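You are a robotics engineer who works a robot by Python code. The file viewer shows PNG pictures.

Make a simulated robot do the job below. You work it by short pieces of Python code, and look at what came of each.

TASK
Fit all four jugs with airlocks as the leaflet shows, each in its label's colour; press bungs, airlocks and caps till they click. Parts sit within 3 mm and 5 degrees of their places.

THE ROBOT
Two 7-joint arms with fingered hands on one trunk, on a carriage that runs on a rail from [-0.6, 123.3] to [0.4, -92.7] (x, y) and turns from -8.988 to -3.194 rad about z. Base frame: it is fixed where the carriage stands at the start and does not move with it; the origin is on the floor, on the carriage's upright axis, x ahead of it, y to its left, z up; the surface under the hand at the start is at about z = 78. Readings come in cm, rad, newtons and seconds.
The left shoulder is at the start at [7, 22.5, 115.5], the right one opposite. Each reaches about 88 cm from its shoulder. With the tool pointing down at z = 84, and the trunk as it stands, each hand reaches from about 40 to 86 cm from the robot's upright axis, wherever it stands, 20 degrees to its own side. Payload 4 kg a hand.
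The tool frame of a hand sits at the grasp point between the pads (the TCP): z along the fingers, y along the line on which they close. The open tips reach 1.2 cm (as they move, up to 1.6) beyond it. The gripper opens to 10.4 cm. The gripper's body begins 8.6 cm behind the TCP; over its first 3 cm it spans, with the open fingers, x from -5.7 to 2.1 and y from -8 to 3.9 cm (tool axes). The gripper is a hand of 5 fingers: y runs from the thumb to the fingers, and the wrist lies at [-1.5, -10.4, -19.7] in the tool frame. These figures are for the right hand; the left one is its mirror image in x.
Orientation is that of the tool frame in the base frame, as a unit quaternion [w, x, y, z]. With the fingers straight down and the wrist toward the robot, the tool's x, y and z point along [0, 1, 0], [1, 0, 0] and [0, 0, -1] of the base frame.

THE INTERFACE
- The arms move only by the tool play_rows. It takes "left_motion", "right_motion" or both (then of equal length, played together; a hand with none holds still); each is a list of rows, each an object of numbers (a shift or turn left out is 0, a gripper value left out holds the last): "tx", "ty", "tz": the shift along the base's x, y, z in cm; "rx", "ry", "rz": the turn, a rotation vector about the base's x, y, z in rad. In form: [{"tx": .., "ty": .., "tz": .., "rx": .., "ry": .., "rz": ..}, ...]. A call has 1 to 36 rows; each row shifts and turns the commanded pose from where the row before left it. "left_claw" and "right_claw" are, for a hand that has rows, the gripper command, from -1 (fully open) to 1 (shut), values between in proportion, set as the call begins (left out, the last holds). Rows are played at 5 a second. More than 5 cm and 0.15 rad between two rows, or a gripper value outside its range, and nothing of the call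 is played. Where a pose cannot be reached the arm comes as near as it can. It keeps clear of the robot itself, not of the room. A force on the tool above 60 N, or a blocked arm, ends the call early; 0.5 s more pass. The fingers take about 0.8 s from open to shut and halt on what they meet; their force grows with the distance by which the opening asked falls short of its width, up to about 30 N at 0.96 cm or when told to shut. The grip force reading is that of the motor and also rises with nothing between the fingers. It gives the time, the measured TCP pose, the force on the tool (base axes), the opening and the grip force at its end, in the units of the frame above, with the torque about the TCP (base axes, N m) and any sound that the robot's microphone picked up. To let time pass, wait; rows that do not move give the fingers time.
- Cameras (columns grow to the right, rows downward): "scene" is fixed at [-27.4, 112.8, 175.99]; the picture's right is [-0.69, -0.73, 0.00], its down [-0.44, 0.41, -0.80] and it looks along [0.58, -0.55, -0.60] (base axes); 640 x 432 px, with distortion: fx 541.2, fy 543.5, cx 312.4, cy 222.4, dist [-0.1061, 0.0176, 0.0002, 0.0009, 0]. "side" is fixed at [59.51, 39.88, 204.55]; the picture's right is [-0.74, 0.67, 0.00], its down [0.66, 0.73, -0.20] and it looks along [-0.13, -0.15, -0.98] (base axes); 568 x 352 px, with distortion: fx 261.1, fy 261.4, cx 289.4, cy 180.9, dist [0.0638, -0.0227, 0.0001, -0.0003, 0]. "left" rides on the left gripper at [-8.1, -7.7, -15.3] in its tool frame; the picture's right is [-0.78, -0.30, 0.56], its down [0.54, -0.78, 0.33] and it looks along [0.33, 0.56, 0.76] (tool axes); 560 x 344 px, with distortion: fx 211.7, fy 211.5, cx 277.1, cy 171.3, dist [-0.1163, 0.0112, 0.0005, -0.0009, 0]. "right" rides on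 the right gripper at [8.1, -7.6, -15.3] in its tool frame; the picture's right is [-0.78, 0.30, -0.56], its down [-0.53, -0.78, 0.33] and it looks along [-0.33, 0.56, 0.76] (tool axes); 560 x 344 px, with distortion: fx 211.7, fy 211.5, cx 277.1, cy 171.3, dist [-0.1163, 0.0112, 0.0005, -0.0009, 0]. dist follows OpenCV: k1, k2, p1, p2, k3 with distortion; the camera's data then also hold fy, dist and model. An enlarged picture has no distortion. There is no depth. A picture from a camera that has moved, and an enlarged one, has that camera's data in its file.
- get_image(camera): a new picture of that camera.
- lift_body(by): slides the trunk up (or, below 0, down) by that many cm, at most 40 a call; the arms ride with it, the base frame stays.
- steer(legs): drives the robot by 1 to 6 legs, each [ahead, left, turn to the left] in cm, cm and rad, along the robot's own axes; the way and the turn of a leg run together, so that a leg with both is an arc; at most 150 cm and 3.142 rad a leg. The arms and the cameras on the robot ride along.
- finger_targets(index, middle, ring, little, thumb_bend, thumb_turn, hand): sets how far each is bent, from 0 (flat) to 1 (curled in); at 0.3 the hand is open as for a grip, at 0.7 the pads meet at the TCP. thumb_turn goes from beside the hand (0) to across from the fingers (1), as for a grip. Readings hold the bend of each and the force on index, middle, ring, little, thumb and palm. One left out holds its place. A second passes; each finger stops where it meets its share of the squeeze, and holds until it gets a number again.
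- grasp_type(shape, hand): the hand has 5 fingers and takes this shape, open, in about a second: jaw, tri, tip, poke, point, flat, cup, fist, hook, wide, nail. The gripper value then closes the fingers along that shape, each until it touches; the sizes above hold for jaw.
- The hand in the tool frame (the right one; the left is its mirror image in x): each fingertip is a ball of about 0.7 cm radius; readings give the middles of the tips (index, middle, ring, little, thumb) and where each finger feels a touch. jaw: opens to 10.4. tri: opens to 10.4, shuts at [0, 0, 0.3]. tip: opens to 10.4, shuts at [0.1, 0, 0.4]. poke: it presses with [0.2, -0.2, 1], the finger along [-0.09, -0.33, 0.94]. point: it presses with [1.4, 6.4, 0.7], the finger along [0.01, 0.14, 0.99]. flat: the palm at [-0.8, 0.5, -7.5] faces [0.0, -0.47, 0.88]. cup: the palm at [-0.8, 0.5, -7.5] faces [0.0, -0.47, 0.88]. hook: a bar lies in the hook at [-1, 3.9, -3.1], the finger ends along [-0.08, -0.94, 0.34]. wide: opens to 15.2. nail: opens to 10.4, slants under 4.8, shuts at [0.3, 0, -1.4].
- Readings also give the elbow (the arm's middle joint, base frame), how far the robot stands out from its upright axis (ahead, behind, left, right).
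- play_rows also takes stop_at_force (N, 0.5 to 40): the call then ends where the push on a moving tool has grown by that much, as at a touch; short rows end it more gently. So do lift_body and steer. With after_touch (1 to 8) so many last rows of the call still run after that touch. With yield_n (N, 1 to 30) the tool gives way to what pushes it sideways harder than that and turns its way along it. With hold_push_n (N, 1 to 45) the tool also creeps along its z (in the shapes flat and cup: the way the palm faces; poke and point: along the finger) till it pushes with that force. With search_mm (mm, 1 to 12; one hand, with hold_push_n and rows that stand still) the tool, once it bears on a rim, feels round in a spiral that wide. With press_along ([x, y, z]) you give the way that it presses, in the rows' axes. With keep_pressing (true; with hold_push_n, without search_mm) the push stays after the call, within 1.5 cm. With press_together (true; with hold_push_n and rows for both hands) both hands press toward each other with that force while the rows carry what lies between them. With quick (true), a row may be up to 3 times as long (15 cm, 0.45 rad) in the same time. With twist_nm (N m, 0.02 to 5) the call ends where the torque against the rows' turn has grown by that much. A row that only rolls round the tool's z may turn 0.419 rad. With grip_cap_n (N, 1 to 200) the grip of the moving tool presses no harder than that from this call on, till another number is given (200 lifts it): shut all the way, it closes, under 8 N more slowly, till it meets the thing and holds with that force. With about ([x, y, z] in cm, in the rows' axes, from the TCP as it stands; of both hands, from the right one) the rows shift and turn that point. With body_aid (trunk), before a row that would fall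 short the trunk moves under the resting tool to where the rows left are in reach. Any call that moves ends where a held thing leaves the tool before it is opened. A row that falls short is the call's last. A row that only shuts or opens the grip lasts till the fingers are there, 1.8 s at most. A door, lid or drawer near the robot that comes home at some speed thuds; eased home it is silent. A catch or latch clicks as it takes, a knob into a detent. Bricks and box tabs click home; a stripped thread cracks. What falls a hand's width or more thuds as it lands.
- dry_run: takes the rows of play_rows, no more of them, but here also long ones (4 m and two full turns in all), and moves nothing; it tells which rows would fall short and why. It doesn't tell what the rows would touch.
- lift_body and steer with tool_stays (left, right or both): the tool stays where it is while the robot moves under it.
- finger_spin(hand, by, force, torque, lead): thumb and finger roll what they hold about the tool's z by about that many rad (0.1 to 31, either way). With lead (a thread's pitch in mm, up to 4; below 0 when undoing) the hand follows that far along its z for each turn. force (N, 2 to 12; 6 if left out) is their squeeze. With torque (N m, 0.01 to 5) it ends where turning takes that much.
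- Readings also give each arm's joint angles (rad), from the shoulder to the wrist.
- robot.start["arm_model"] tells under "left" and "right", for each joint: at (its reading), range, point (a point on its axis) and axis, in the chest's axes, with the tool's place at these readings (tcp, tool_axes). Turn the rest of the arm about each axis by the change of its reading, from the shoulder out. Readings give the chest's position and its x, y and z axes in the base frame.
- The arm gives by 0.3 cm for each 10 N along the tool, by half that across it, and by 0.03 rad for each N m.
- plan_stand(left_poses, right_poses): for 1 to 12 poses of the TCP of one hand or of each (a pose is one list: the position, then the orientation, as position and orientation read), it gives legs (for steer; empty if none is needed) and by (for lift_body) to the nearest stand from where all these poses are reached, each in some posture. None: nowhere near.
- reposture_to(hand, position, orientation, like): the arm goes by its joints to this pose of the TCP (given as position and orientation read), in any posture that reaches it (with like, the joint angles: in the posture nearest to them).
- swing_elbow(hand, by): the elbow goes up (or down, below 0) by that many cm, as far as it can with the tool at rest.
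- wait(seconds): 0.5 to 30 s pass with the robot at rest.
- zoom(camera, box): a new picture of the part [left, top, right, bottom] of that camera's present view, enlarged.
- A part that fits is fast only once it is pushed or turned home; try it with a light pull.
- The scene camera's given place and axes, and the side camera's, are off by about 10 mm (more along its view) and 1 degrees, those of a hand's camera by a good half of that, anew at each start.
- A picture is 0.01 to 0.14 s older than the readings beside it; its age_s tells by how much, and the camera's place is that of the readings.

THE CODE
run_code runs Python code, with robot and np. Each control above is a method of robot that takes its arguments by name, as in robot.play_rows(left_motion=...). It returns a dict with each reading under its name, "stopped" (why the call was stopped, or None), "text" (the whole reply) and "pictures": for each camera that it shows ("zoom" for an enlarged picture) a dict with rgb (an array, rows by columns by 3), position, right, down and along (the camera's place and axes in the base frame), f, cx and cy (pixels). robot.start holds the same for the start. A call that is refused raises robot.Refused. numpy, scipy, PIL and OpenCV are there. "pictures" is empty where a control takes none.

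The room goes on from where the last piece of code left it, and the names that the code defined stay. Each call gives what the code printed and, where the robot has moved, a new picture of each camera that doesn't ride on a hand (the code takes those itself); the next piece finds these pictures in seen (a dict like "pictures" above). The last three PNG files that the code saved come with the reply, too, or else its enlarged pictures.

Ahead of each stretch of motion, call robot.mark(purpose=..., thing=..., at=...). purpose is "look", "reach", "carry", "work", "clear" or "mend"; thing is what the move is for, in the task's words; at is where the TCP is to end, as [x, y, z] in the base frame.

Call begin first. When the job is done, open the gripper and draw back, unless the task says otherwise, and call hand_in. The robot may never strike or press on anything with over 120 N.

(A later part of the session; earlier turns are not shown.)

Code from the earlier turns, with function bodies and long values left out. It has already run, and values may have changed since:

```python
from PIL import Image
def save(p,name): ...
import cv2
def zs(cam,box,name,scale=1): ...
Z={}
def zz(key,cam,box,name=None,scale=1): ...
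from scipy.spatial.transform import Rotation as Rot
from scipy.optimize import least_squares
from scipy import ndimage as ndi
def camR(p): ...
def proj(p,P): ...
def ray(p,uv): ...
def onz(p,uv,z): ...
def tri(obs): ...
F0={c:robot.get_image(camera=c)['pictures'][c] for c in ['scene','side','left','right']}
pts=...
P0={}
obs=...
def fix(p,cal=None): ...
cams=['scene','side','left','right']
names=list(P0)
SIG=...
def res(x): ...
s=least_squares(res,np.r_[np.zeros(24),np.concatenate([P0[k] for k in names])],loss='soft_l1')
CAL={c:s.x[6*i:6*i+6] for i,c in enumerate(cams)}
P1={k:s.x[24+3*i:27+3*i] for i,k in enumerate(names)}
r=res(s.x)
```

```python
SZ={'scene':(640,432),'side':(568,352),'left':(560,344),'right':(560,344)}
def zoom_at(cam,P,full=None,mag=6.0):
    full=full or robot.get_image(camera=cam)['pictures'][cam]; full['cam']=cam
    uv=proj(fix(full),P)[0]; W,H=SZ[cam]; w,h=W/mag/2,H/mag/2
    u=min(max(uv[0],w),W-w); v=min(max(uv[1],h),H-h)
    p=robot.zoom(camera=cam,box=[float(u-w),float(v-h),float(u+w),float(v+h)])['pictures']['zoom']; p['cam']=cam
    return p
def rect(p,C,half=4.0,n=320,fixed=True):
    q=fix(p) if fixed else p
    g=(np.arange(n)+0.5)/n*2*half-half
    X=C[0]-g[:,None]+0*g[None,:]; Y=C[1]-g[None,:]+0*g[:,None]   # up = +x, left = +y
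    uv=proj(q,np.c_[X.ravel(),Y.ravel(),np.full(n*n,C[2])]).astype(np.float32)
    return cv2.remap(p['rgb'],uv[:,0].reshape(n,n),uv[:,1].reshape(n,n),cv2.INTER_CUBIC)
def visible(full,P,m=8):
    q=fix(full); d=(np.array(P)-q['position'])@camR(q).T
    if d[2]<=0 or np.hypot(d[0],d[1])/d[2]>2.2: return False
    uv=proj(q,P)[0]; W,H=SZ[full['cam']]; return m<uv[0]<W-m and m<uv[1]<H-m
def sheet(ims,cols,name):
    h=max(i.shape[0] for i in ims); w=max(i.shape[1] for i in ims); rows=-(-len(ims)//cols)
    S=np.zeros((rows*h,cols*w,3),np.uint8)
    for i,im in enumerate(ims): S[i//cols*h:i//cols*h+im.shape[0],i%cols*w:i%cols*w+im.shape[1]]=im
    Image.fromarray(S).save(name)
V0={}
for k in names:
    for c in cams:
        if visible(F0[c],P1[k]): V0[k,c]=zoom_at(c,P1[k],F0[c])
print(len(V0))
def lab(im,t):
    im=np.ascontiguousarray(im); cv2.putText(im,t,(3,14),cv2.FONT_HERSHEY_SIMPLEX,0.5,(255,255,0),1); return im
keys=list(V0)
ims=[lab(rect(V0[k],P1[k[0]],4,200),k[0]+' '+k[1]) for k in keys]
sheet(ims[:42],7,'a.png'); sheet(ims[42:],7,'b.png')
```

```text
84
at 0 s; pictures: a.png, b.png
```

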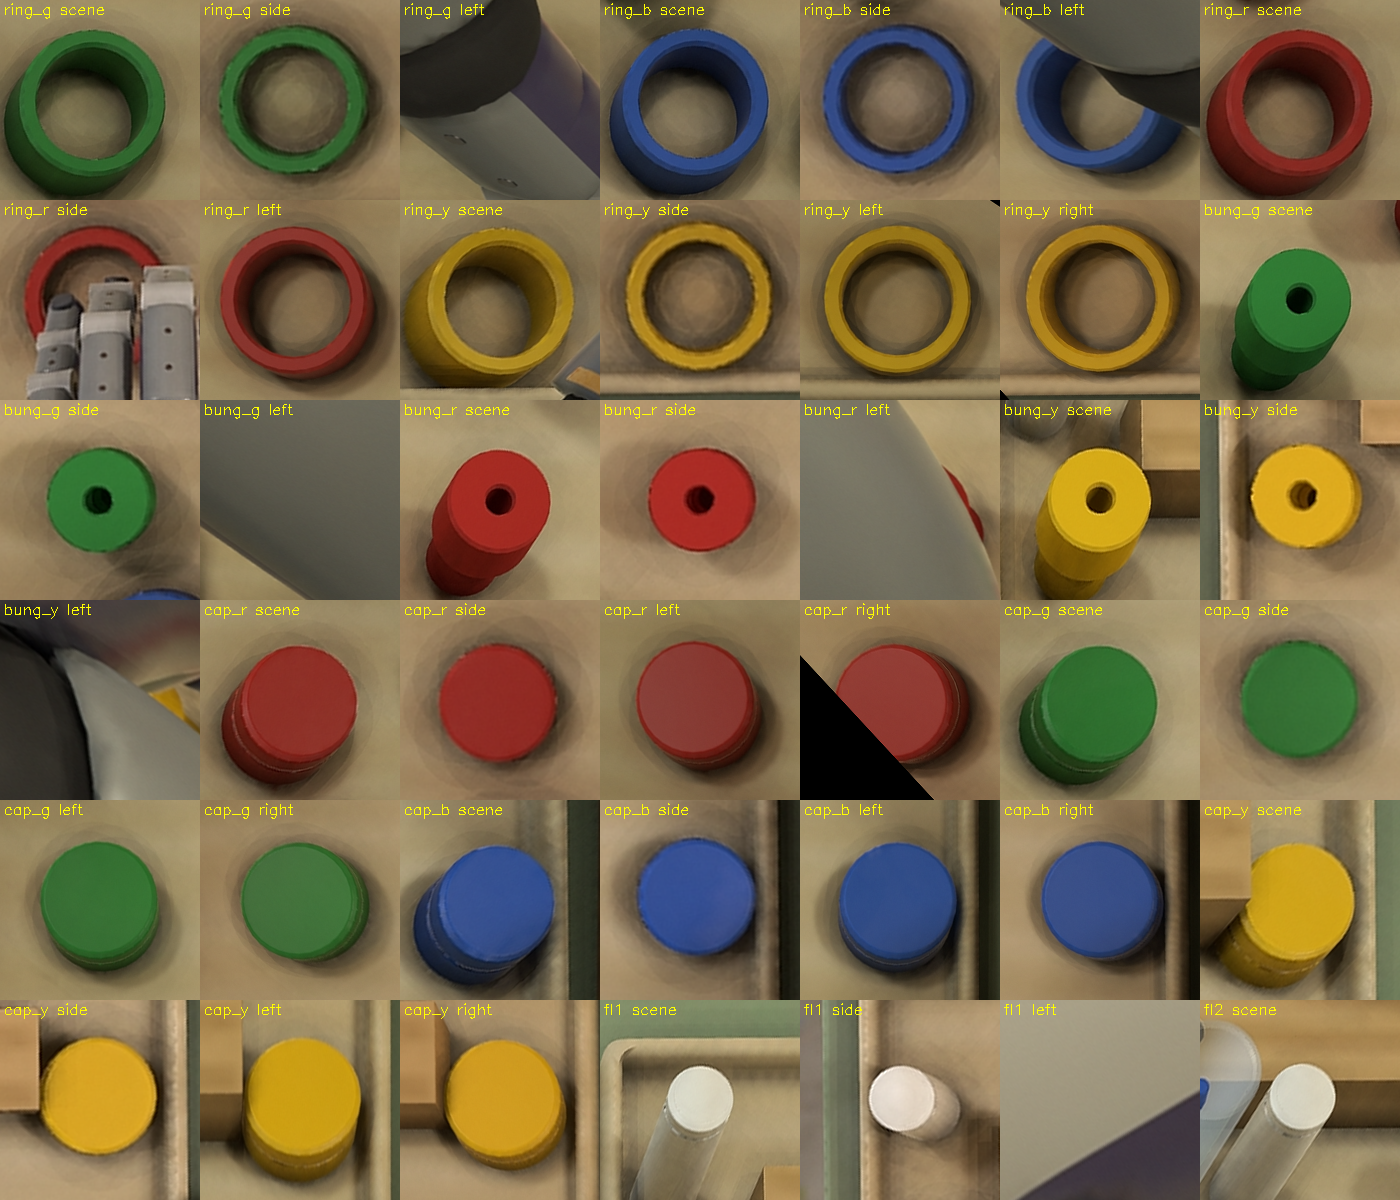

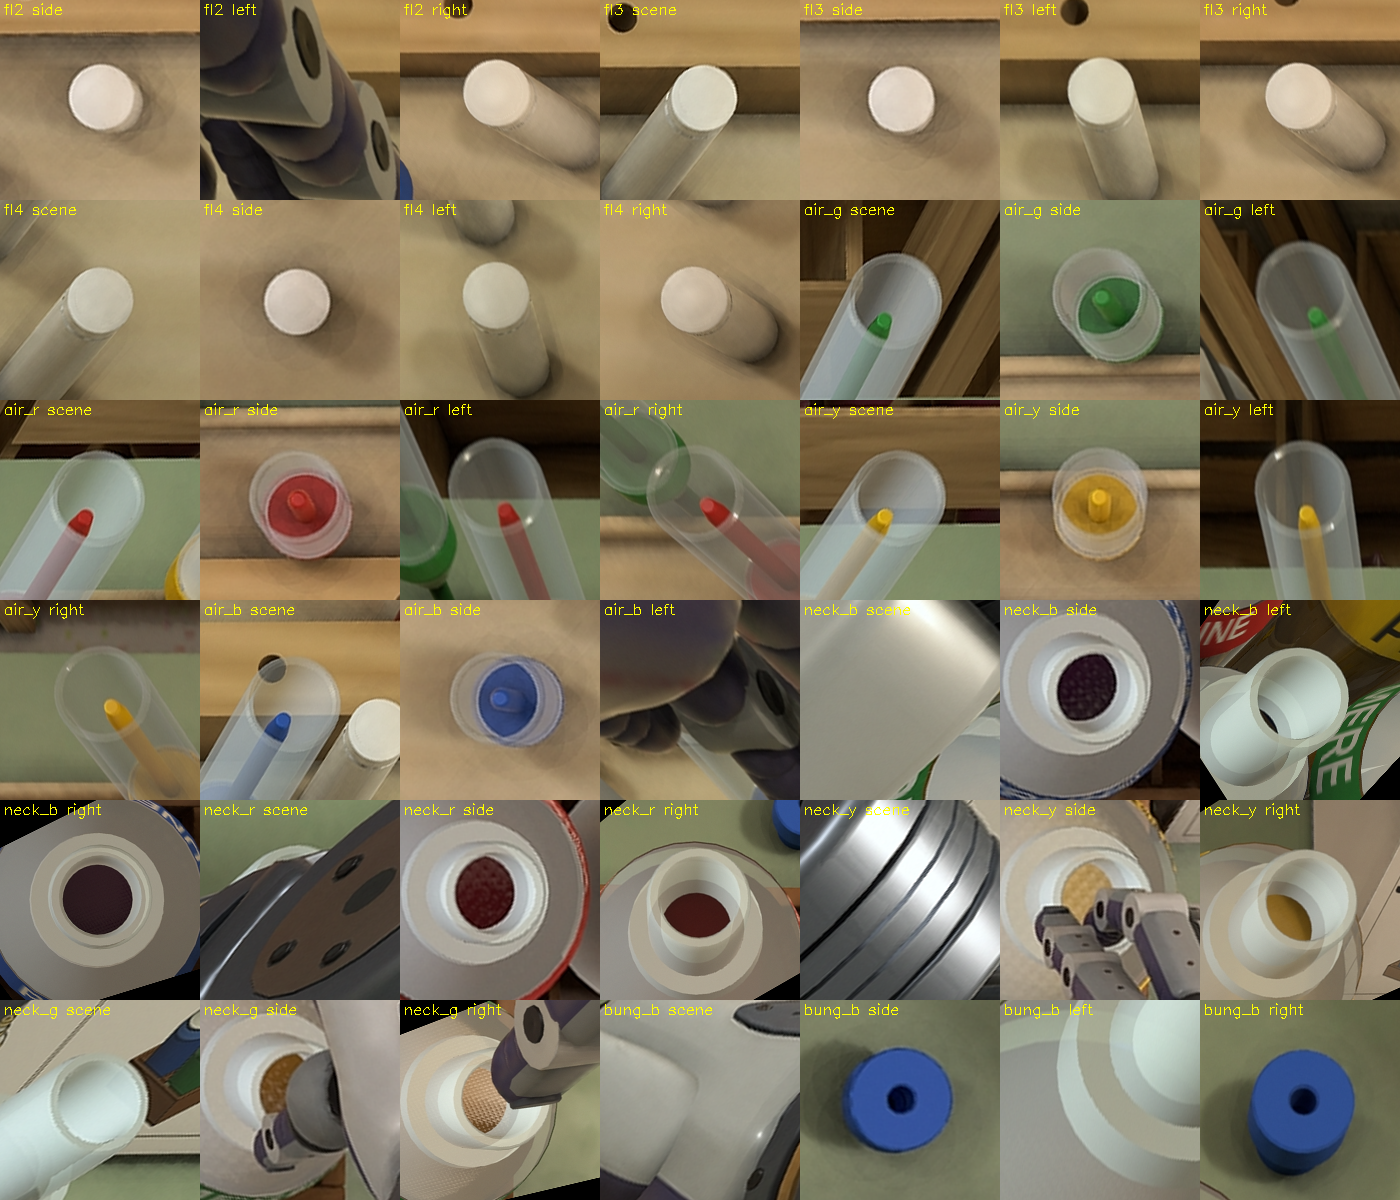

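```python
GEO={ # name:(dz, r, arc)
'ring':{'o':[-0.08,2.9,'far'],'i':[-0.08,2.33,'near'],'b':[-1.15,2.9,'near']},
'cap':{'o':[-0.08,2.3,'far'],'b':[-1.2,2.3,'near']},
'bung':{'o':[-0.08,2.1,'far'],'h':[-0.05,0.5,'near']},
'fl':{'o':[0,1.3,'all']},
'air':{'o':[0,1.87,'far']},
'neck':{'o':[0,2.0,'far'],'i':[0,1.62,'near']}}
def typ(k): return 'fl' if k.startswith('fl') else k.split('_')[0]
def samp(img,uv):
    return np.stack([ndi.map_coordinates(img[...,c],[uv[:,1],uv[:,0]],order=1,mode='nearest') for c in range(3)],-1)
def arcs(q,C,arc,n=24,span=80):
    a0=np.arctan2(C[1]-q['position'][1],C[0]-q['position'][0])
    if arc=='all': return a0+np.linspace(0,2*np.pi,n,endpoint=False)
    if arc=='near': a0+=np.pi
    return a0+np.radians(np.linspace(-span,span,n))
def grad(q,img,C,r,an,dr,h=0.03):
    U=np.c_[np.cos(an),np.sin(an),0*an]
    Pp=C+U[:,None,:]*(r+dr+h)[None,:,None]; Pm=C+U[:,None,:]*(r+dr-h)[None,:,None]
    a=samp(img,proj(q,Pp.reshape(-1,3))); b=samp(img,proj(q,Pm.reshape(-1,3)))
    return np.linalg.norm(a-b,axis=1).reshape(len(an),len(dr))
def edges(p,C,circ,search=0.35,win=0.09,sat=25):
    q=fix(p); img=ndi.gaussian_filter(np.sqrt(p['rgb'].astype(float)*255),(0.8,0.8,0)); C=np.array(C,float)
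    best=(-1,None); g=np.arange(-search,search+1e-6,0.04) if search>0 else np.array([0.])
    D=np.array([[a,b,0] for a in g for b in g]); sc=np.zeros(len(D))
    for nm,(dz,r,arc) in circ.items():
        an=arcs(q,C,arc); U=np.c_[np.cos(an),np.sin(an),0*an]
        B=C+[0,0,dz]+D[:,None,:]
        a=samp(img,proj(q,(B+U*(r+0.04)).reshape(-1,3))); b=samp(img,proj(q,(B+U*(r-0.04)).reshape(-1,3)))
        sc+=np.tanh(np.linalg.norm(a-b,axis=1)/sat/2).reshape(len(D),-1).mean(1)
    C2=C+D[sc.argmax()]; out={}
    for nm,(dz,r,arc) in circ.items():
        an=arcs(q,C,arc); dr=np.arange(-win,win+1e-6,0.006); G=grad(q,img,C2+[0,0,dz],r,an,dr)
        i=G.argmax(1); ok=(i>0)&(i<len(dr)-1)&(G.max(1)>4)
        Pp=C2+[0,0,dz]+np.c_[np.cos(an),np.sin(an),0*an]*(r+dr[i])[:,None]
        uv=proj(q,Pp); Hh,Ww=img.shape[:2]; ok&=(uv[:,0]>2)&(uv[:,0]<Ww-3)&(uv[:,1]>2)&(uv[:,1]<Hh-3)
        out[nm]=uv[ok]
    return out,C2
def show(p,C,E,half=4,n=280,t=''):
    im=rect(p,C,half,n); q=fix(p)
    for nm,uv in E.items():
        if len(uv)==0: continue
        for X in onz(q,uv,C[2]):
            cv2.circle(im,(int(round((C[1]+half-X[1])/2/half*n-0.5)),int(round((C[0]+half-X[0])/2/half*n-0.5))),1,(255,0,255),-1)
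    return lab(im,t)
bad={('ring_g','left'),('ring_b','left'),('ring_r','side'),('bung_g','left'),('bung_r','left'),('bung_y','left'),('fl1','left'),('fl2','left'),('air_b','left'),('neck_b','scene'),('neck_r','scene'),('neck_y','scene'),('neck_y','side'),('neck_g','side'),('bung_b','scene'),('bung_b','left'),('cap_r','right')}
P=dict(P1); OB=[]
def circs(k,p):
    c=dict(GEO[typ(k)]); d=P[k]-p['position']
    if np.hypot(d[0],d[1])/abs(d[2])<0.3: c.pop('b',None)
    return c
ims=[]
for (k,c),p in V0.items():
    if (k,c) in bad: continue
    E,C2=edges(p,P[k],circs(k,p),0.5); OB.append(dict(k=k,p=p,E=E,shot=c+'0')); ims.append(show(p,P[k],E,n=200,t=k+' '+c))
sheet(ims[:35],7,'a.png'); sheet(ims[35:],7,'b.png')
```

```text
at 0 s; pictures: a.png, b.png
```

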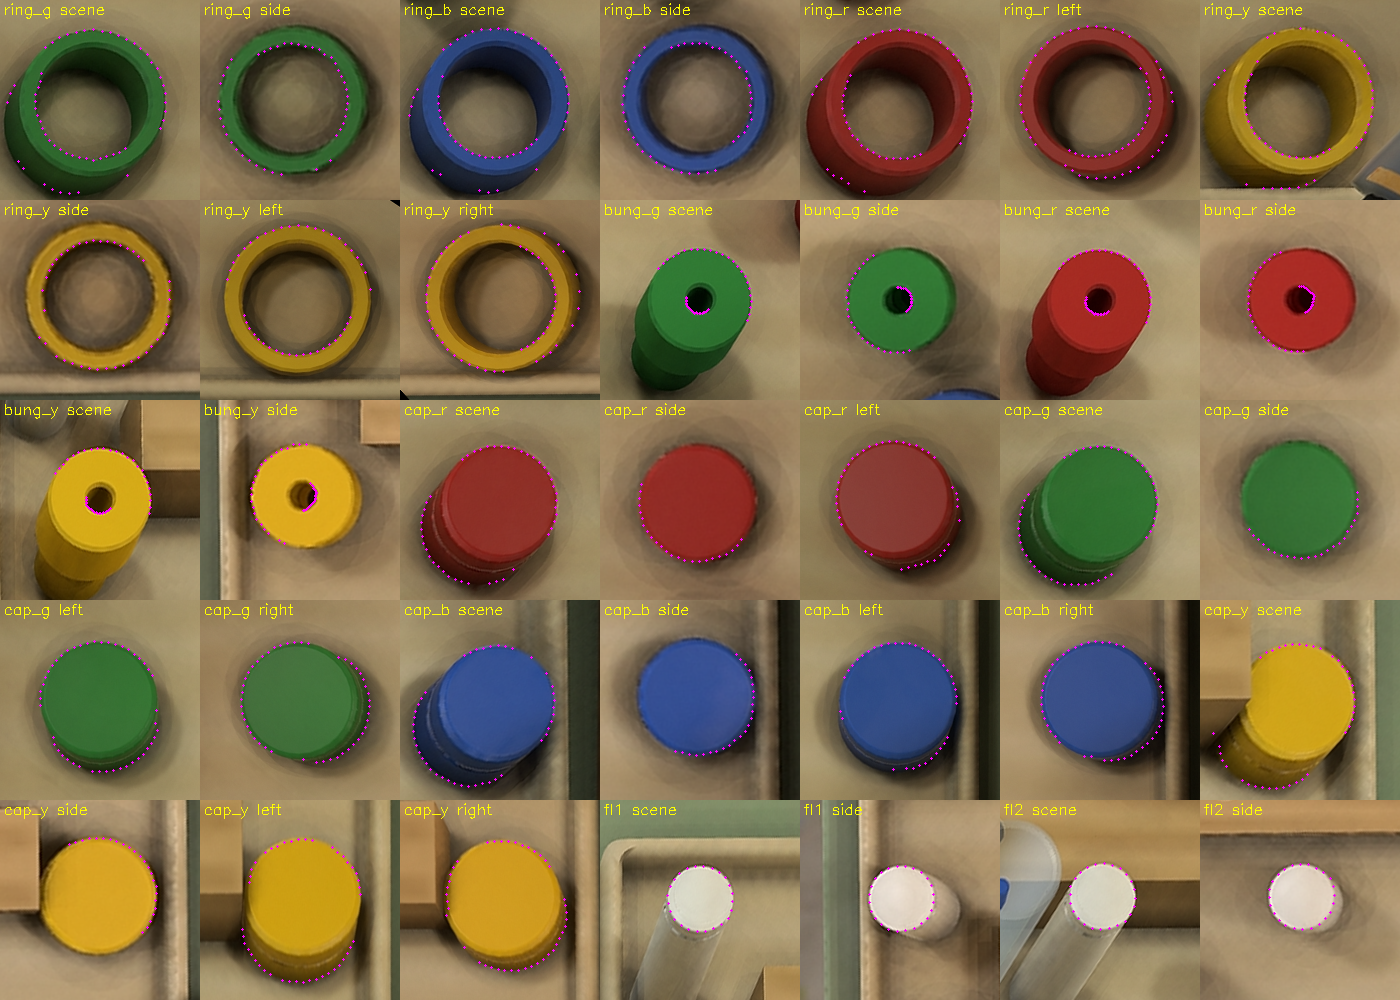

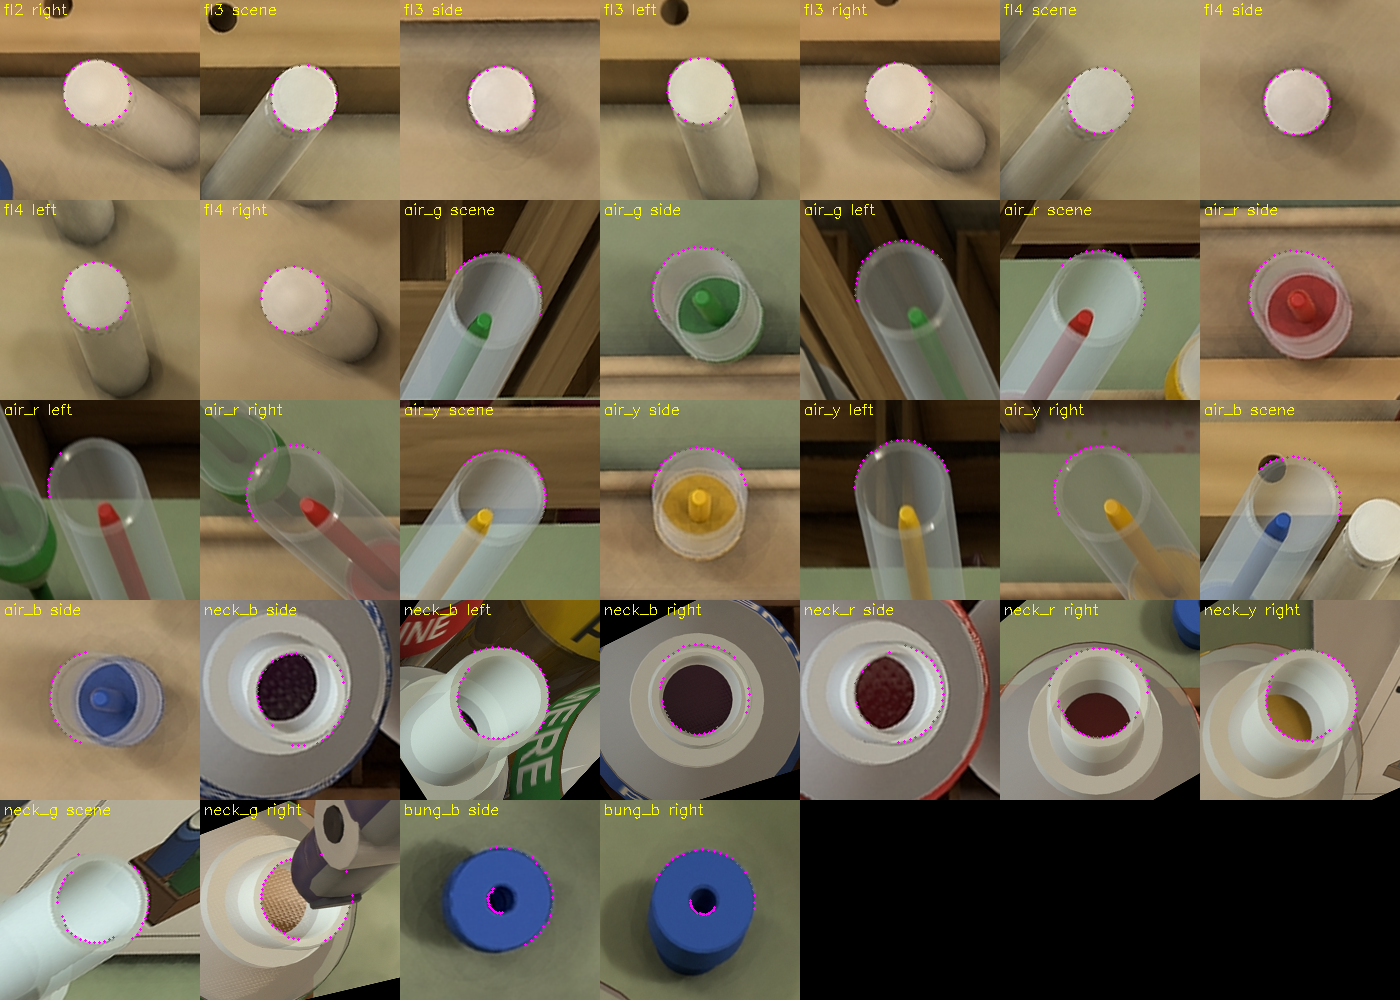

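```python
from scipy.sparse import lil_matrix
ZG={}  # shared heights
def zgroup(k):
    if k in ('bung_b','air_g') or '@' in k: return k
    return typ(k)
def typ(k):
    k=k.split('@')[0]; return 'fl' if k.startswith('fl') else k.split('_')[0]
EXTRA=[]   # extra residual functions f(P)->array
FREEG=[('ring','o',1),('ring','i',1),('ring','b',0),('cap','o',1),('cap','b',0),('bung','o',1),('bung','h',1),('fl','o',1),('air','o',1),('neck','o',1),('neck','i',1)]
SHOT={}
def fix(p,cal=None,shot=None):
    c=(cal or CAL)[p['cam']]
    sh=(SHOT if shot is None else shot).get(p.get('shot'))
    if sh is not None: c=c+sh
    R=camR(p); q=dict(p)
    q['position']=np.array(p['position'])+R.T@c[:3]
    R2=Rot.from_rotvec(c[3:]).as_matrix().T@R
    q['right'],q['down'],q['along']=R2; return q
for o in OB:
    o['p']['shot']=o['shot']
SSIG=np.array([.03,.03,.03,.001,.001,.001])
def bundle(verbose=True,sig=0.03):
    global CAL,SHOT
    ks=sorted({o['k'] for o in OB}); gs=sorted({zgroup(k) for k in ks})
    shots=sorted({o['shot'] for o in OB if o['p']['cam'] in('left','right')})
    ik={k:24+2*i for i,k in enumerate(ks)}; n=24+2*len(ks)
    ig={g:n+i for i,g in enumerate(gs)}; n+=len(gs)
    iG={f:n+i for i,f in enumerate(FREEG)}; n+=len(FREEG)
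    iS={s:n+6*i for i,s in enumerate(shots)}; n+=6*len(shots)
    x0=np.zeros(n)
    for i,c in enumerate(cams): x0[6*i:6*i+6]=CAL[c]
    for k in ks: x0[ik[k]:ik[k]+2]=P[k][:2]; x0[ig[zgroup(k)]]=P[k][2]
    for f in FREEG: x0[iG[f]]=GEO[f[0]][f[1]][f[2]]
    for s_ in shots: x0[iS[s_]:iS[s_]+6]=SHOT.get(s_,np.zeros(6))
    rows=[]
    for j,o in enumerate(OB):
        p=o['p']; R=camR(p)
        for nm,uv in o['E'].items():
            if len(uv)<4: continue
            d=ray(p,uv)@R.T; t=typ(o['k'])
            for dd in d: rows.append((dd,R,p['position'],cams.index(p['cam'])*6,iS.get(o['shot'],-1),ik[o['k']],ig[zgroup(o['k'])],iG.get((t,nm,0),-1),iG.get((t,nm,1),iG.get((t,'o',1),-1) if nm=='b' else -1),GEO[t][nm][0],GEO[t][nm][1],j,o.get('w',1.0)))
    A=[np.array([r[i] for r in rows]) for i in range(13)]
    d,R,pos,ic,ish,ikk,igg,idz,ir,dz0,r0,jj,w=A; six=np.arange(6)
    def unpack(x): return {k:np.r_[x[ik[k]:ik[k]+2],x[ig[zgroup(k)]]] for k in ks}
    def core(x):
        c=x[ic[:,None]+six]+np.where(ish[:,None]>=0,x[ish[:,None]+six],0)
        dw=np.einsum('nij,ni->nj',R,Rot.from_rotvec(c[:,3:]).apply(d)); o=pos+np.einsum('nij,ni->nj',R,c[:,:3])
        z=x[igg]+np.where(idz>=0,x[idz],dz0); X=o+dw*((z-o[:,2])/dw[:,2])[:,None]
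        return np.hypot(X[:,0]-x[ikk],X[:,1]-x[ikk+1])-np.where(ir>=0,x[ir],r0)
    def res(x):
        e=core(x)/sig; e=np.sign(e)*np.sqrt(np.log1p(e*e))*0.5*w
        r=[e]+[x[6*i:6*i+6]/SIG[c] for i,c in enumerate(cams)]+[x[iS[s_]:iS[s_]+6]/SSIG for s_ in shots]
        if EXTRA:
            PP=unpack(x); r+=[np.atleast_1d(f(PP)) for f in EXTRA]
        return np.concatenate(r)
    keep=sig
    for sg in (0.15,keep):
        sig=sg; s=least_squares(res,x0,method='lm',x_scale='jac',max_nfev=n*25); x0=s.x
    x=s.x; CAL={c:x[6*i:6*i+6].copy() for i,c in enumerate(cams)}; P.update(unpack(x))
    SHOT={s_:x[iS[s_]:iS[s_]+6].copy() for s_ in shots}
    for f in FREEG: GEO[f[0]][f[1]][f[2]]=float(x[iG[f]])
    for t in GEO:
        if 'b' in GEO[t] and (t,'b',1) not in FREEG: GEO[t]['b'][1]=GEO[t]['o'][1]
    sd=np.sqrt(np.diag(np.linalg.pinv(s.jac.T@s.jac))); e=core(x)
    if verbose:
        for i,c in enumerate(cams): print(c,CAL[c][:3],np.degrees(CAL[c][3:]),'sd',sd[6*i:6*i+3],np.degrees(sd[6*i+3:6*i+6]))
        for k in ks: print(k,P[k],'sd',sd[[ik[k],ik[k]+1,ig[zgroup(k)]]])
        print({t:{a:np.round(b[:2],3).tolist() for a,b in g.items()} for t,g in GEO.items()})
    print('median abs',np.median(np.abs(e)).round(3),'poor:',[(o['k'],o['shot'],np.median(np.abs(e[jj==j])).round(2)) for j,o in enumerate(OB) if (jj==j).any() and np.median(np.abs(e[jj==j]))>0.045])
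    return {k:sd[[ik[k],ik[k]+1,ig[zgroup(k)]]] for k in ks}
import time; t=time.time(); sd=bundle(); print(time.time()-t)
```

```text
scene [-0.35 -0.07  2.6 ] [-0.26 -0.91 -0.85] sd [0.5  0.37 1.06] [0.04 0.19 0.15]
side [0.53 0.29 0.68] [ 0.5  -0.04  0.  ] sd [0.34 0.34 0.8 ] [0.09 0.1  0.24]
left [ 0.05  0.12 -0.31] [-0.35 -0.08  0.06] sd [0.28 0.28 0.35] [0.15 0.11 0.19]
right [ 0.14 -0.06 -0.07] [-0.49  0.75 -0.21] sd [0.29 0.27 0.37] [0.15 0.12 0.19]
air_b [62.54 58.36 87.1 ] sd [0.4  0.41 0.51]
air_g [80.33 55.66 86.51] sd [0.52 0.42 0.52]
air_r [74.28 48.53 87.1 ] sd [0.47 0.37 0.51]
air_y [76.93 39.75 87.1 ] sd [0.49 0.34 0.51]
bung_b [71.06  6.47 81.07] sd [0.47 0.37 0.56]
bung_g [48.2  68.07 81.65] sd [0.35 0.46 0.55]
bung_r [53.93 61.4  81.65] sd [0.36 0.42 0.55]
bung_y [66.38 71.86 81.65] sd [0.44 0.51 0.55]
cap_b [51.11 26.99 79.98] sd [0.34 0.28 0.56]
cap_g [50.75 36.89 79.98] sd [0.33 0.29 0.56]
cap_r [49.12 45.09 79.98] sd [0.33 0.31 0.56]
cap_y [69.28 27.39 79.98] sd [0.44 0.31 0.56]
fl1 [72.98 73.21 82.72] sd [0.48 0.53 0.54]
fl2 [65.88 52.07 82.72] sd [0.42 0.37 0.54]
fl3 [65.33 42.57 82.72] sd [0.41 0.33 0.54]
fl4 [58.73 41.04 82.72] sd [0.37 0.31 0.54]
neck_b [44.66 14.2  97.82] sd [0.32 0.3  0.44]
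neck_g [44.48  1.65 97.82] sd [0.34 0.37 0.44]
neck_r [57.21 14.07 97.82] sd [0.37 0.31 0.44]
neck_y [57.03  1.48 97.82] sd [0.39 0.38 0.44]
ring_b [41.52 66.15 80.05] sd [0.33 0.44 0.56]
ring_g [40.96 58.46 80.05] sd [0.32 0.38 0.56]
ring_r [41.61 44.15 80.05] sd [0.3  0.3  0.56]
ring_y [39.1  31.14 80.05] sd [0.3  0.27 0.56]
{'ring': {'o': [-0.08, 2.882], 'i': [-0.08, 2.225], 'b': [-1.097, 2.882]}, 'cap': {'o': [-0.08, 2.301], 'b': [-1.222, 2.301]}, 'bung': {'o': [-0.08, 2.042], 'h': [-0.05, 0.535]}, 'fl': {'o': [0.0, 1.297]}, 'air': {'o': [0.0, 1.884]}, 'neck': {'o': [0.0, 2.022], 'i': [0.0, 1.562]}}
median abs 0.011 poor: []
4.597348690032959
at 0 s; pictures: none, as the robot has not moved
```

```python
def prof(p,C,zlo,zhi,half=3.5,s=60,grid=True):
    q=fix(p); d=np.array(C[:2])-q['position'][:2]; d/=np.linalg.norm(d); e=np.array([d[1],-d[0]])
    u=np.arange(-half,half,1/s); z=np.arange(zhi,zlo,-1/s)
    U,Zz=np.meshgrid(u,z); Pp=np.c_[C[0]+U.ravel()*e[0],C[1]+U.ravel()*e[1],C[2]+Zz.ravel()]
    uv=proj(q,Pp).astype(np.float32); im=cv2.remap(p['rgb'],uv[:,0].reshape(U.shape),uv[:,1].reshape(U.shape),cv2.INTER_CUBIC)
    im=np.ascontiguousarray((255*(im/255.)**0.8).astype(np.uint8))
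    if grid:
        for zz_ in range(int(np.ceil(zlo)),int(zhi)+1):
            y=int((zhi-zz_)*s); cv2.line(im,(0,y),(14,y),(255,0,255),1); cv2.line(im,(int(half*s)-3,y),(int(half*s)+3,y),(255,0,255),1); cv2.putText(im,str(zz_),(16,y+4),0,0.4,(255,0,255),1)
        for uu in range(-int(half),int(half)+1): x=int((uu+half)*s); cv2.line(im,(x,0),(x,10),(255,0,255),1)
    v=np.array(C)-q['position']; print('slope',round(-v[2]/np.hypot(v[0],v[1]),3))
    return im
pa=zoom_at('scene',P['air_b']-[0,0,4],F0['scene'])
sheet([prof(pa,P['air_b'],-10,2),prof(V0['bung_r','scene'],P['bung_r'],-6,2),prof(V0['neck_g','scene'],P['neck_g'],-7,2)],3,'a.png')
sheet([prof(V0['fl4','scene'],P['fl4'],-6,2),prof(V0['cap_g','scene'],P['cap_g'],-4,3),prof(V0['neck_b','left'],P['neck_b'],-7,3)],3,'b.png')
```

```text
slope 0.848
slope 0.987
slope 0.588
slope 0.834
slope 0.885
slope 0.918
at 0 s; pictures: a.png, b.png
```

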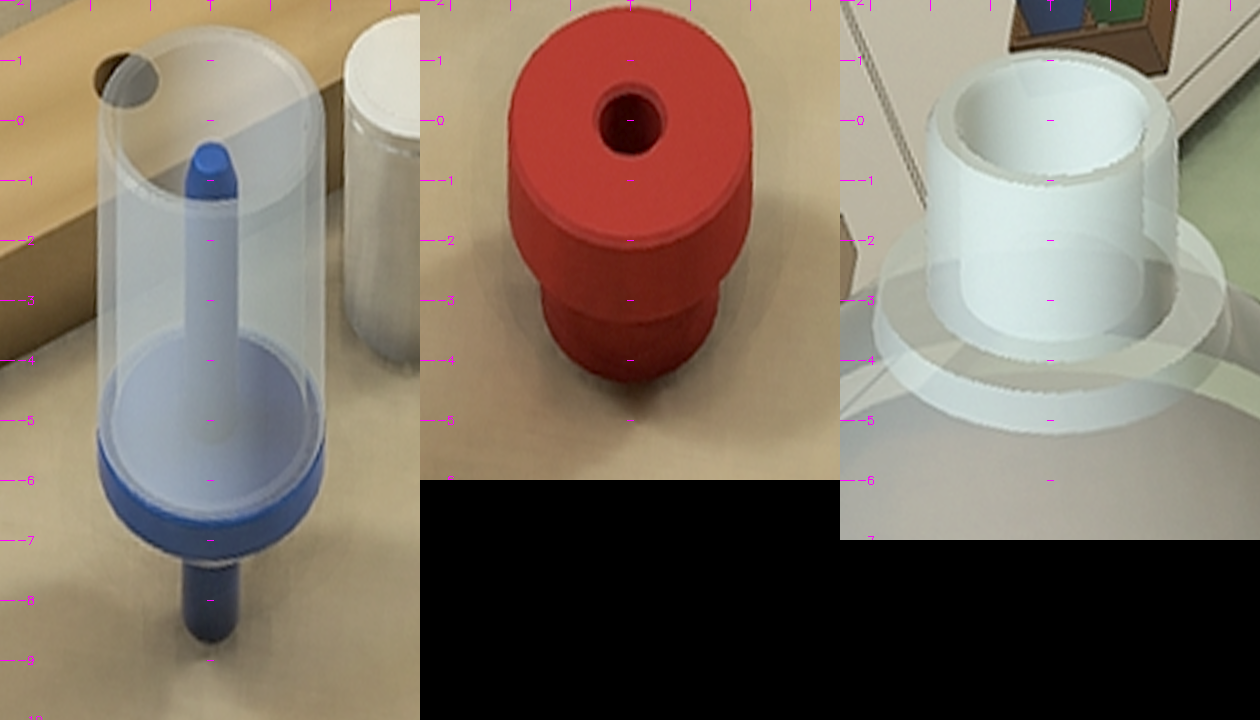

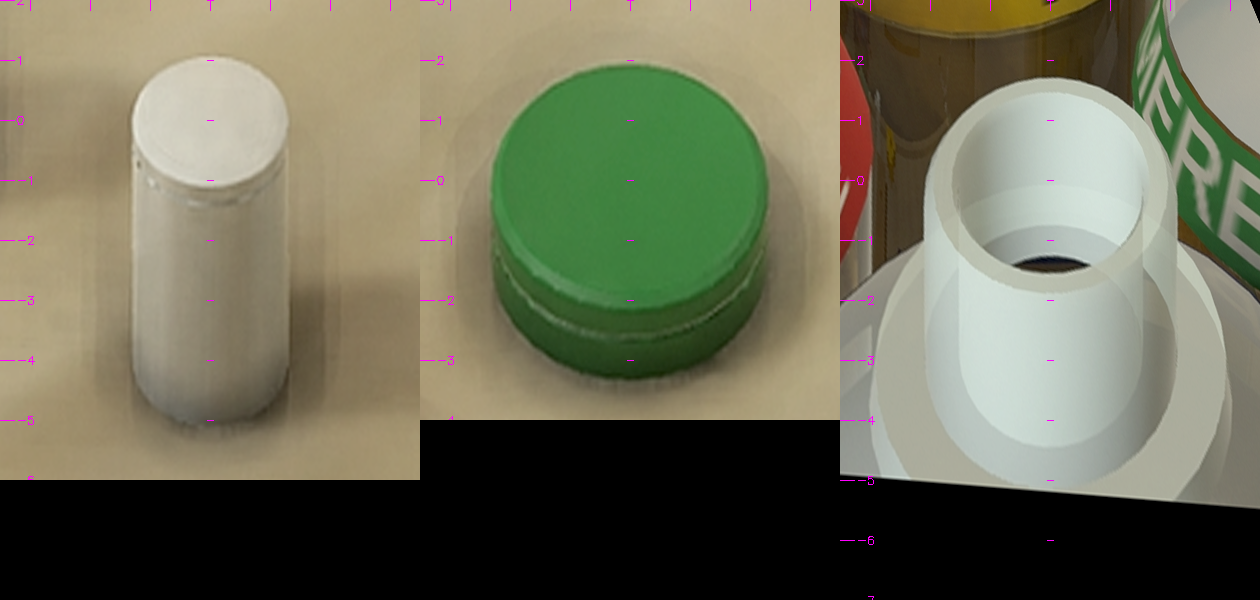

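```python
AM=robot.start['arm_model']
R0=np.array([[0,1,0],[1,0,0],[0,0,-1.]])
def Ryaw(a): return Rot.from_rotvec([0,0,a]).as_matrix()@R0
def q2R(q): return Rot.from_quat([q[1],q[2],q[3],q[0]]).as_matrix()
def R2q(R): x,y,z,w=Rot.from_matrix(R).as_quat(); return [float(w),float(x),float(y),float(z)]
def rodr(a,t):
    K=np.array([[0,-a[2],a[1]],[a[2],0,-a[0]],[-a[1],a[0],0]]); return np.eye(3)+np.sin(t)*K+(1-np.cos(t))*K@K
def fk(hand,q,chest=(0,0,115.4),head=0.0):
    m=AM[hand]; R=rodr([0,0,1],head); t=np.array(chest,float); pts_=[]
    for i in range(7):
        a=np.array(m['axis'][i]); a=a/np.linalg.norm(a); p=np.array(m['point'][i]); pts_.append(R@p+t)
        Ri=rodr(a,q[i]-m['at'][i]); t=t+R@(p-Ri@p); R=R@Ri
    return R@np.array(m['tcp'])+t, R@np.array(m['tool_axes']).T, np.array(pts_)
def ik(hand,pos,R,q0,chest,head,wq=0.05):
    rg=np.array(AM[hand]['range']); q0=np.clip(q0,rg[:,0]+0.03,rg[:,1]-0.03)
    def f(q):
        p,Rr,_=fk(hand,q,chest,head); return np.r_[p-pos,30*Rot.from_matrix(Rr@R.T).as_rotvec(),wq*(q-q0)]
    s=least_squares(f,q0,bounds=(rg[:,0]+0.02,rg[:,1]-0.02)); return s.x,np.linalg.norm(f(s.x)[:6])
qL=np.array(robot.start['left_joint angles']); qR=np.array(robot.start['right_joint angles'])
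def test(chest,head,lst):
    q=qL.copy(); print('stand',chest,head)
    for k,dz,yaw in lst:
        q,e=ik('left',P[k]+[0,0,dz],Ryaw(yaw),q,chest,head); _,_,J=fk('left',q,chest,head)
        print('  %-7s yaw %.2f err %.2f'%(k,yaw,e),q,'elbow',J[3].round(0),'reach %.1f'%np.linalg.norm(J[5]-J[1]))
lst=[('ring_g',0,0),('neck_g',-2,-0.8),('bung_g',0,0),('air_g',-3,0.1),('neck_g',8,-0.8),('fl1',0,0.4),('neck_y',-2,-0.8),('neck_r',-2,-0.8),('ring_y',0,-0.8),('cap_b',0,0),('bung_b',0,-1.7),('neck_b',8,-0.8)]
test((0,22,115.4),-0.35,lst); test((0,28,115.4),-0.55,lst)
# leaflet corners
for nm,a,b in [('leaf TL',(131,124),(323,345)),('leaf BR',(495,294),(298,67)),('leaf TR',(419,27),(55,32))]:
    ua=np.array([375+ (a[0]-320)*120/435+60, 65+a[1]*120/435])
    print(nm,tri([(fix(F0['scene']),ua),(fix(p if False else F0['side']),np.array([167+(b[0]-284)*82/351,88+b[1]*82/351]))]))
q=fix(Z['side_jugs']); print('leaf BL',onz(q,(272/2,212/2),78.2),onz(fix(F0['side']),(190,188),78.2))
print('crate',onz(q,np.array([[207,287],[1008,370],[585,702]])/2,84))
```

```text
stand (0, 22, 115.4) -0.35
  ring_g  yaw 0.00 err 0.00 [-0.73  0.33  0.88  2.34  0.76 -1.25  0.03] elbow [-0. 59. 91.] reach 29.6
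  neck_g  yaw -0.80 err 0.00 [ 0.54 -0.3  -0.47  2.01 -0.06 -1.98  0.06] elbow [28. 24. 89.] reach 38.8
  bung_g  yaw 0.00 err 0.00 [ 0.01  0.28  1.19  1.97  0.56 -1.73 -0.6 ] elbow [19. 51. 83.] reach 39.7
  air_g   yaw 0.10 err 0.00 [ 0.8   0.36  0.6   1.07 -0.04 -1.28 -0.28] elbow [41. 45. 95.] reach 58.9
  neck_g  yaw -0.80 err 0.00 [ 1.15  0.1  -0.79  1.96  0.72 -1.99  0.76] elbow [ 45.  32. 103.] reach 40.1
  fl1     yaw 0.40 err 0.00 [ 0.32  1.05  0.06  1.1   0.73 -1.07  0.35] elbow [ 31.  66. 100.] reach 58.4
  neck_y  yaw -0.80 err 0.00 [ 0.94  0.14 -0.68  1.65  0.54 -1.65  0.37] elbow [42. 34. 97.] reach 47.7
  neck_r  yaw -0.80 err 0.00 [ 0.79  0.41 -0.5   1.93  0.69 -1.72  0.3 ] elbow [41. 45. 94.] reach 40.9
  ring_y  yaw -0.80 err 0.50 [-0.38  0.7  -0.04  2.49  0.58 -1.27  0.15] elbow [14. 64. 91.] reach 24.9
  cap_b   yaw 0.00 err 0.00 [ 0.07  0.28 -0.25  2.22 -0.1  -1.69  0.63] elbow [21. 48. 83.] reach 33.0
  bung_b  yaw -1.70 err 0.00 [ 1.22 -0.05  0.09  0.27  0.54 -1.36 -1.43] elbow [ 44.  28. 105.] reach 65.9
  neck_b  yaw -0.80 err 0.00 [ 1.1   0.46 -0.66  2.26  1.   -1.99  0.8 ] elbow [ 46.  44. 103.] reach 31.8
stand (0, 28, 115.4) -0.55
  ring_g  yaw 0.00 err 0.00 [-0.83  0.08  0.99  2.46  0.71 -1.22  0.04] elbow [-1. 60. 92.] reach 26.0
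  neck_g  yaw -0.80 err 0.00 [ 0.53 -0.35 -0.33  2.   -0.24 -1.96  0.01] elbow [26. 24. 89.] reach 39.2
  bung_g  yaw 0.00 err 0.00 [-0.07  0.16  1.43  2.12  0.57 -1.77 -0.59] elbow [20. 51. 82.] reach 35.7
  air_g   yaw 0.10 err 0.00 [ 0.64  0.4   0.77  1.3  -0.05 -1.38 -0.25] elbow [42. 46. 91.] reach 54.9
  neck_g  yaw -0.80 err 0.00 [ 1.19  0.22 -0.81  1.95  0.72 -1.99  0.88] elbow [ 48.  32. 104.] reach 40.5
  fl1     yaw 0.40 err 0.00 [ 0.03  0.81  0.75  1.35  0.43 -1.29  0.22] elbow [33. 64. 93.] reach 54.1
  neck_y  yaw -0.80 err 0.00 [ 0.79 -0.02 -0.31  1.68  0.17 -1.78  0.15] elbow [39. 29. 93.] reach 47.1
  neck_r  yaw -0.80 err 0.00 [ 0.63  0.15 -0.12  1.99  0.32 -1.94  0.05] elbow [39. 36. 89.] reach 39.3
  ring_y  yaw -0.80 err 2.58 [-0.46  0.52  0.05  2.49  0.46 -1.32  0.15] elbow [17. 64. 88.] reach 24.9
  cap_b   yaw 0.00 err 0.00 [-0.01  0.17 -0.13  2.27 -0.24 -1.73  0.62] elbow [22. 48. 82.] reach 31.6
  bung_b  yaw -1.70 err 0.00 [ 1.03  0.07  0.1   0.63  0.57 -1.47 -1.27] elbow [ 45.  30. 100.] reach 64.0
  neck_b  yaw -0.80 err 0.00 [ 1.15  0.58 -0.71  2.29  1.01 -1.99  0.97] elbow [ 50.  44. 105.] reach 31.1
leaf TL (array([ 74.83,  -8.53, 103.87]), [0.01773703309256715, 0.017737033092558828])
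leaf BR (array([ 60.15, -50.35,  78.19]), [0.15685515232308417, 0.15685515232311015])
leaf TR (array([ 75.16, -52.01, 101.25]), [0.04753795233757045, 0.04753795233762053])
leaf BL [[59.45 -8.82 78.2 ]] [[79.8  -8.89 78.2 ]]
crate [[64.03 -5.75 84.  ]
 [38.69 22.5  84.  ]
 [63.47 21.05 84.  ]]
at 0 s; pictures: none, as the robot has not moved
```

```python
def ikc(hand,pos,R,q0,chest,head):
    rg=np.array(AM[hand]['range']); mid=rg.mean(1); hw=(rg[:,1]-rg[:,0])/2; q0=np.clip(q0,rg[:,0]+0.03,rg[:,1]-0.03)
    def f(q):
        p,Rr,J=fk(hand,q,chest,head); return np.r_[p-pos,30*Rot.from_matrix(Rr@R.T).as_rotvec(),0.15*((q-mid)/hw)**3,0.03*(q-q0)]
    s=least_squares(f,q0,bounds=(rg[:,0]+0.02,rg[:,1]-0.02),max_nfev=60); return s.x,np.linalg.norm(f(s.x)[:6])
rgL=np.array(AM['left']['range'])
lst=[('ring_g',0,0),('ring_y',0,-0.3),('bung_g',0,0),('air_g',-3,0.1),('fl1',0,0.4),('cap_y',0,-0.3),('neck_g',-2,-0.7),('neck_g',13,-0.7),('neck_y',-2,-0.7),('neck_y',13,-0.7),('neck_r',13,-0.7),('neck_b',13,-0.7),('bung_b',0,-1.7)]
for chest,head in [((0,15,125),-0.3),((0,22,127),-0.35),((0,25,130),-0.5),((0,18,130),-0.5),((0,30,124),-0.1),((0,25,135),-0.7)]:
    print(chest,head); out=[]
    for k,dz,yaw in lst:
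        q,e=ikc('left',P[k]+[0,0,dz],Ryaw(yaw),qL,chest,head); _,_,J=fk('left',q,chest,head)
        mg=np.minimum(q-rgL[:,0],rgL[:,1]-q)
        out.append('%s%+d e%.1f m%.2f(j%d) ez%.0f'%(k,dz,e,mg.min(),mg.argmin()+1,J[3][2]))
    print('   '+' | '.join(out))
```

```text
(0, 15, 125) -0.3
   ring_g+0 e0.0 m0.54(j4) ez96 | ring_y+0 e0.0 m0.19(j4) ez102 | bung_g+0 e0.0 m0.79(j1) ez98 | air_g-3 e0.0 m0.56(j4) ez108 | fl1+0 e0.0 m0.41(j4) ez109 | cap_y+0 e0.0 m0.96(j2) ez99 | neck_g-2 e0.0 m0.40(j4) ez109 | neck_g+13 e0.0 m0.37(j4) ez127 | neck_y-2 e0.0 m0.67(j6) ez108 | neck_y+13 e0.0 m0.61(j6) ez122 | neck_r+13 e0.0 m0.52(j4) ez120 | neck_b+13 e0.0 m0.12(j4) ez123 | bung_b+0 e1.2 m0.09(j4) ez113
(0, 22, 127) -0.35
   ring_g+0 e0.0 m0.44(j4) ez99 | ring_y+0 e0.0 m0.25(j4) ez102 | bung_g+0 e0.0 m0.74(j1) ez98 | air_g-3 e0.0 m0.77(j4) ez107 | fl1+0 e0.0 m0.80(j4) ez107 | cap_y+0 e0.0 m0.88(j2) ez100 | neck_g-2 e0.0 m0.50(j6) ez108 | neck_g+13 e0.0 m0.51(j4) ez128 | neck_y-2 e0.0 m0.68(j6) ez108 | neck_y+13 e0.0 m0.61(j6) ez123 | neck_r+13 e0.0 m0.57(j4) ez121 | neck_b+13 e0.0 m0.19(j4) ez125 | bung_b+0 e2.7 m0.09(j4) ez114
(0, 25, 130) -0.5
   ring_g+0 e0.0 m0.42(j2) ez103 | ring_y+0 e0.0 m0.30(j4) ez105 | bung_g+0 e0.0 m0.61(j2) ez100 | air_g-3 e0.0 m0.87(j4) ez108 | fl1+0 e0.0 m0.89(j4) ez109 | cap_y+0 e0.0 m0.92(j2) ez102 | neck_g-2 e0.0 m0.48(j6) ez108 | neck_g+13 e0.0 m0.47(j4) ez128 | neck_y-2 e0.0 m0.68(j6) ez109 | neck_y+13 e0.0 m0.59(j6) ez123 | neck_r+13 e0.0 m0.49(j4) ez122 | neck_b+13 e0.0 m0.13(j4) ez126 | bung_b+0 e2.1 m0.09(j4) ez115
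(0, 18, 130) -0.5
   ring_g+0 e0.0 m0.42(j2) ez101 | ring_y+0 e0.0 m0.29(j4) ez110 | bung_g+0 e0.0 m0.62(j1) ez103 | air_g-3 e0.0 m0.69(j4) ez110 | fl1+0 e0.0 m0.52(j4) ez111 | cap_y+0 e0.0 m1.01(j2) ez103 | neck_g-2 e0.0 m0.38(j4) ez108 | neck_g+13 e0.0 m0.27(j4) ez127 | neck_y-2 e0.0 m0.67(j6) ez108 | neck_y+13 e0.0 m0.58(j6) ez123 | neck_r+13 e0.0 m0.38(j4) ez121 | neck_b+13 e0.6 m0.02(j4) ez121 | bung_b+0 e0.3 m0.10(j4) ez115
(0, 30, 124) -0.1
   ring_g+0 e0.0 m0.31(j4) ez103 | ring_y+0 e0.0 m0.38(j4) ez92 | bung_g+0 e0.0 m0.57(j4) ez99 | air_g-3 e0.0 m0.57(j4) ez107 | fl1+0 e0.0 m0.90(j4) ez103 | cap_y+0 e0.0 m0.56(j2) ez102 | neck_g-2 e0.0 m0.25(j2) ez112 | neck_g+13 e0.0 m0.25(j2) ez128 | neck_y-2 e0.0 m0.19(j2) ez114 | neck_y+13 e0.0 m0.20(j2) ez125 | neck_r+13 e0.0 m0.57(j2) ez122 | neck_b+13 e0.0 m0.61(j4) ez127 | bung_b+0 e9.2 m0.07(j2) ez113
(0, 25, 135) -0.7
   ring_g+0 e0.0 m0.30(j2) ez110 | ring_y+0 e0.0 m0.42(j4) ez116 | bung_g+0 e0.0 m0.49(j2) ez105 | air_g-3 e0.0 m0.80(j4) ez112 | fl1+0 e0.0 m0.69(j4) ez112 | cap_y+0 e0.0 m0.96(j2) ez106 | neck_g-2 e0.0 m0.49(j4) ez107 | neck_g+13 e0.0 m0.31(j4) ez127 | neck_y-2 e0.0 m0.72(j6) ez110 | neck_y+13 e0.0 m0.57(j6) ez124 | neck_r+13 e0.0 m0.35(j4) ez124 | neck_b+13 e0.7 m0.02(j4) ez122 | bung_b+0 e1.0 m0.09(j4) ez118
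at 0 s; pictures: none, as the robot has not moved
```

```python
def brief(r,h='left'):
    print('t',r['clock'],'stopped',r['stopped'],'pos',np.array(r[h+'_position']),'F',r[h+'_wrist_force'],'M',r[h+'_moment'],'w',r[h+'_width'],'grip',r[h+'_finger_force'],'ff',r[h+'_finger forces'])
    ex=[l for l in r['text'].split('\n') if not l.startswith(('left_','right_','clock','trunk travel','robot x','stands out','chest'))]
    if ex: print('   >>',' / '.join(ex))
robot.mark(purpose='reach',thing='green ring',at=[41.0,58.5,80.0])
r=robot.lift_body(by=11.5); brief(r)
r=robot.steer(legs=[[0,22,0],[0,0,-0.35]]); print(r['text']); S=r
F1={c:robot.get_image(camera=c)['pictures'][c] for c in cams}
for c in F1: F1[c]['cam']=c
sheet([F1['left']['rgb'],F1['right']['rgb']],2,'a.png')
```

```text
t 2.0 stopped None pos [ 38.92  39.82 114.03] F [-1.1, -0.1, -0.1] M [0.0, 0.0, -0.02] w 10.36 grip 0.1 ff [0.0, 0.0, 0.0, 0.0, 0.1, 0.0]
clock: 4.9
left_position: [50.41, 45.96, 114.17]
left_orientation: [0.0, 0.821, 0.571, 0.0]
left_wrist_force: [-0.1, -0.2, 0.0]
left_moment: [0.0, -0.02, 0.01]
left_width: 10.36
left_finger_force: 0.0
left_shape: jaw
left_bend: [0.3, 0.3, 0.3, 0.3, 0.3, 0.97]
left_finger forces: [0.0, 0.0, 0.0, 0.0, 0.0, 0.0]
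left_fingertips: [[-0.59, 5.75, 0.28], [1.04, 5.93, 0.42], [2.81, 5.96, -0.06], [4.24, 5.71, -1.94], [-0.02, -5.92, 0.18]]
left_joint angles: [-0.031, 1.091, 0.627, 2.339, 1.23, -1.749, 0.442]
left_elbow: [26.0, 69.02, 112.17]
right_position: [50.03, 11.32, 123.76]
right_orientation: [0.0, 0.821, 0.572, 0.0]
right_wrist_force: [0.2, 0.0, -0.3]
right_moment: [-0.04, -0.02, -0.01]
right_width: 10.34
right_finger_force: 0.1
right_shape: jaw
right_bend: [0.3, 0.3, 0.3, 0.3, 0.3, 0.97]
right_finger forces: [0.1, 0.0, 0.1, 0.0, 0.0, 0.0]
right_fingertips: [[0.62, 5.8, 0.31], [-1.05, 5.88, 0.42], [-2.78, 5.89, 0.0], [-4.3, 5.72, -1.91], [-0.02, -5.93, 0.23]]
right_joint angles: [1.792, 0.131, -1.309, 1.695, -1.974, 1.806, -1.681]
right_elbow: [28.77, -15.38, 134.99]
trunk travel left (down, up): [-76.4, 17.6]
robot x, y, heading: [-0.01, 22.11, -0.354]
stands out: [59.7, 55.2, 120.0, 132.3]
chest position: [-0.02, 21.95, 126.93]
chest axes: [[0.938, -0.3466, 0.0003], [0.3466, 0.938, -0.0006], [0.0, 0.0007, 1.0]]
at 5 s; pictures: scene, side, a.png
```

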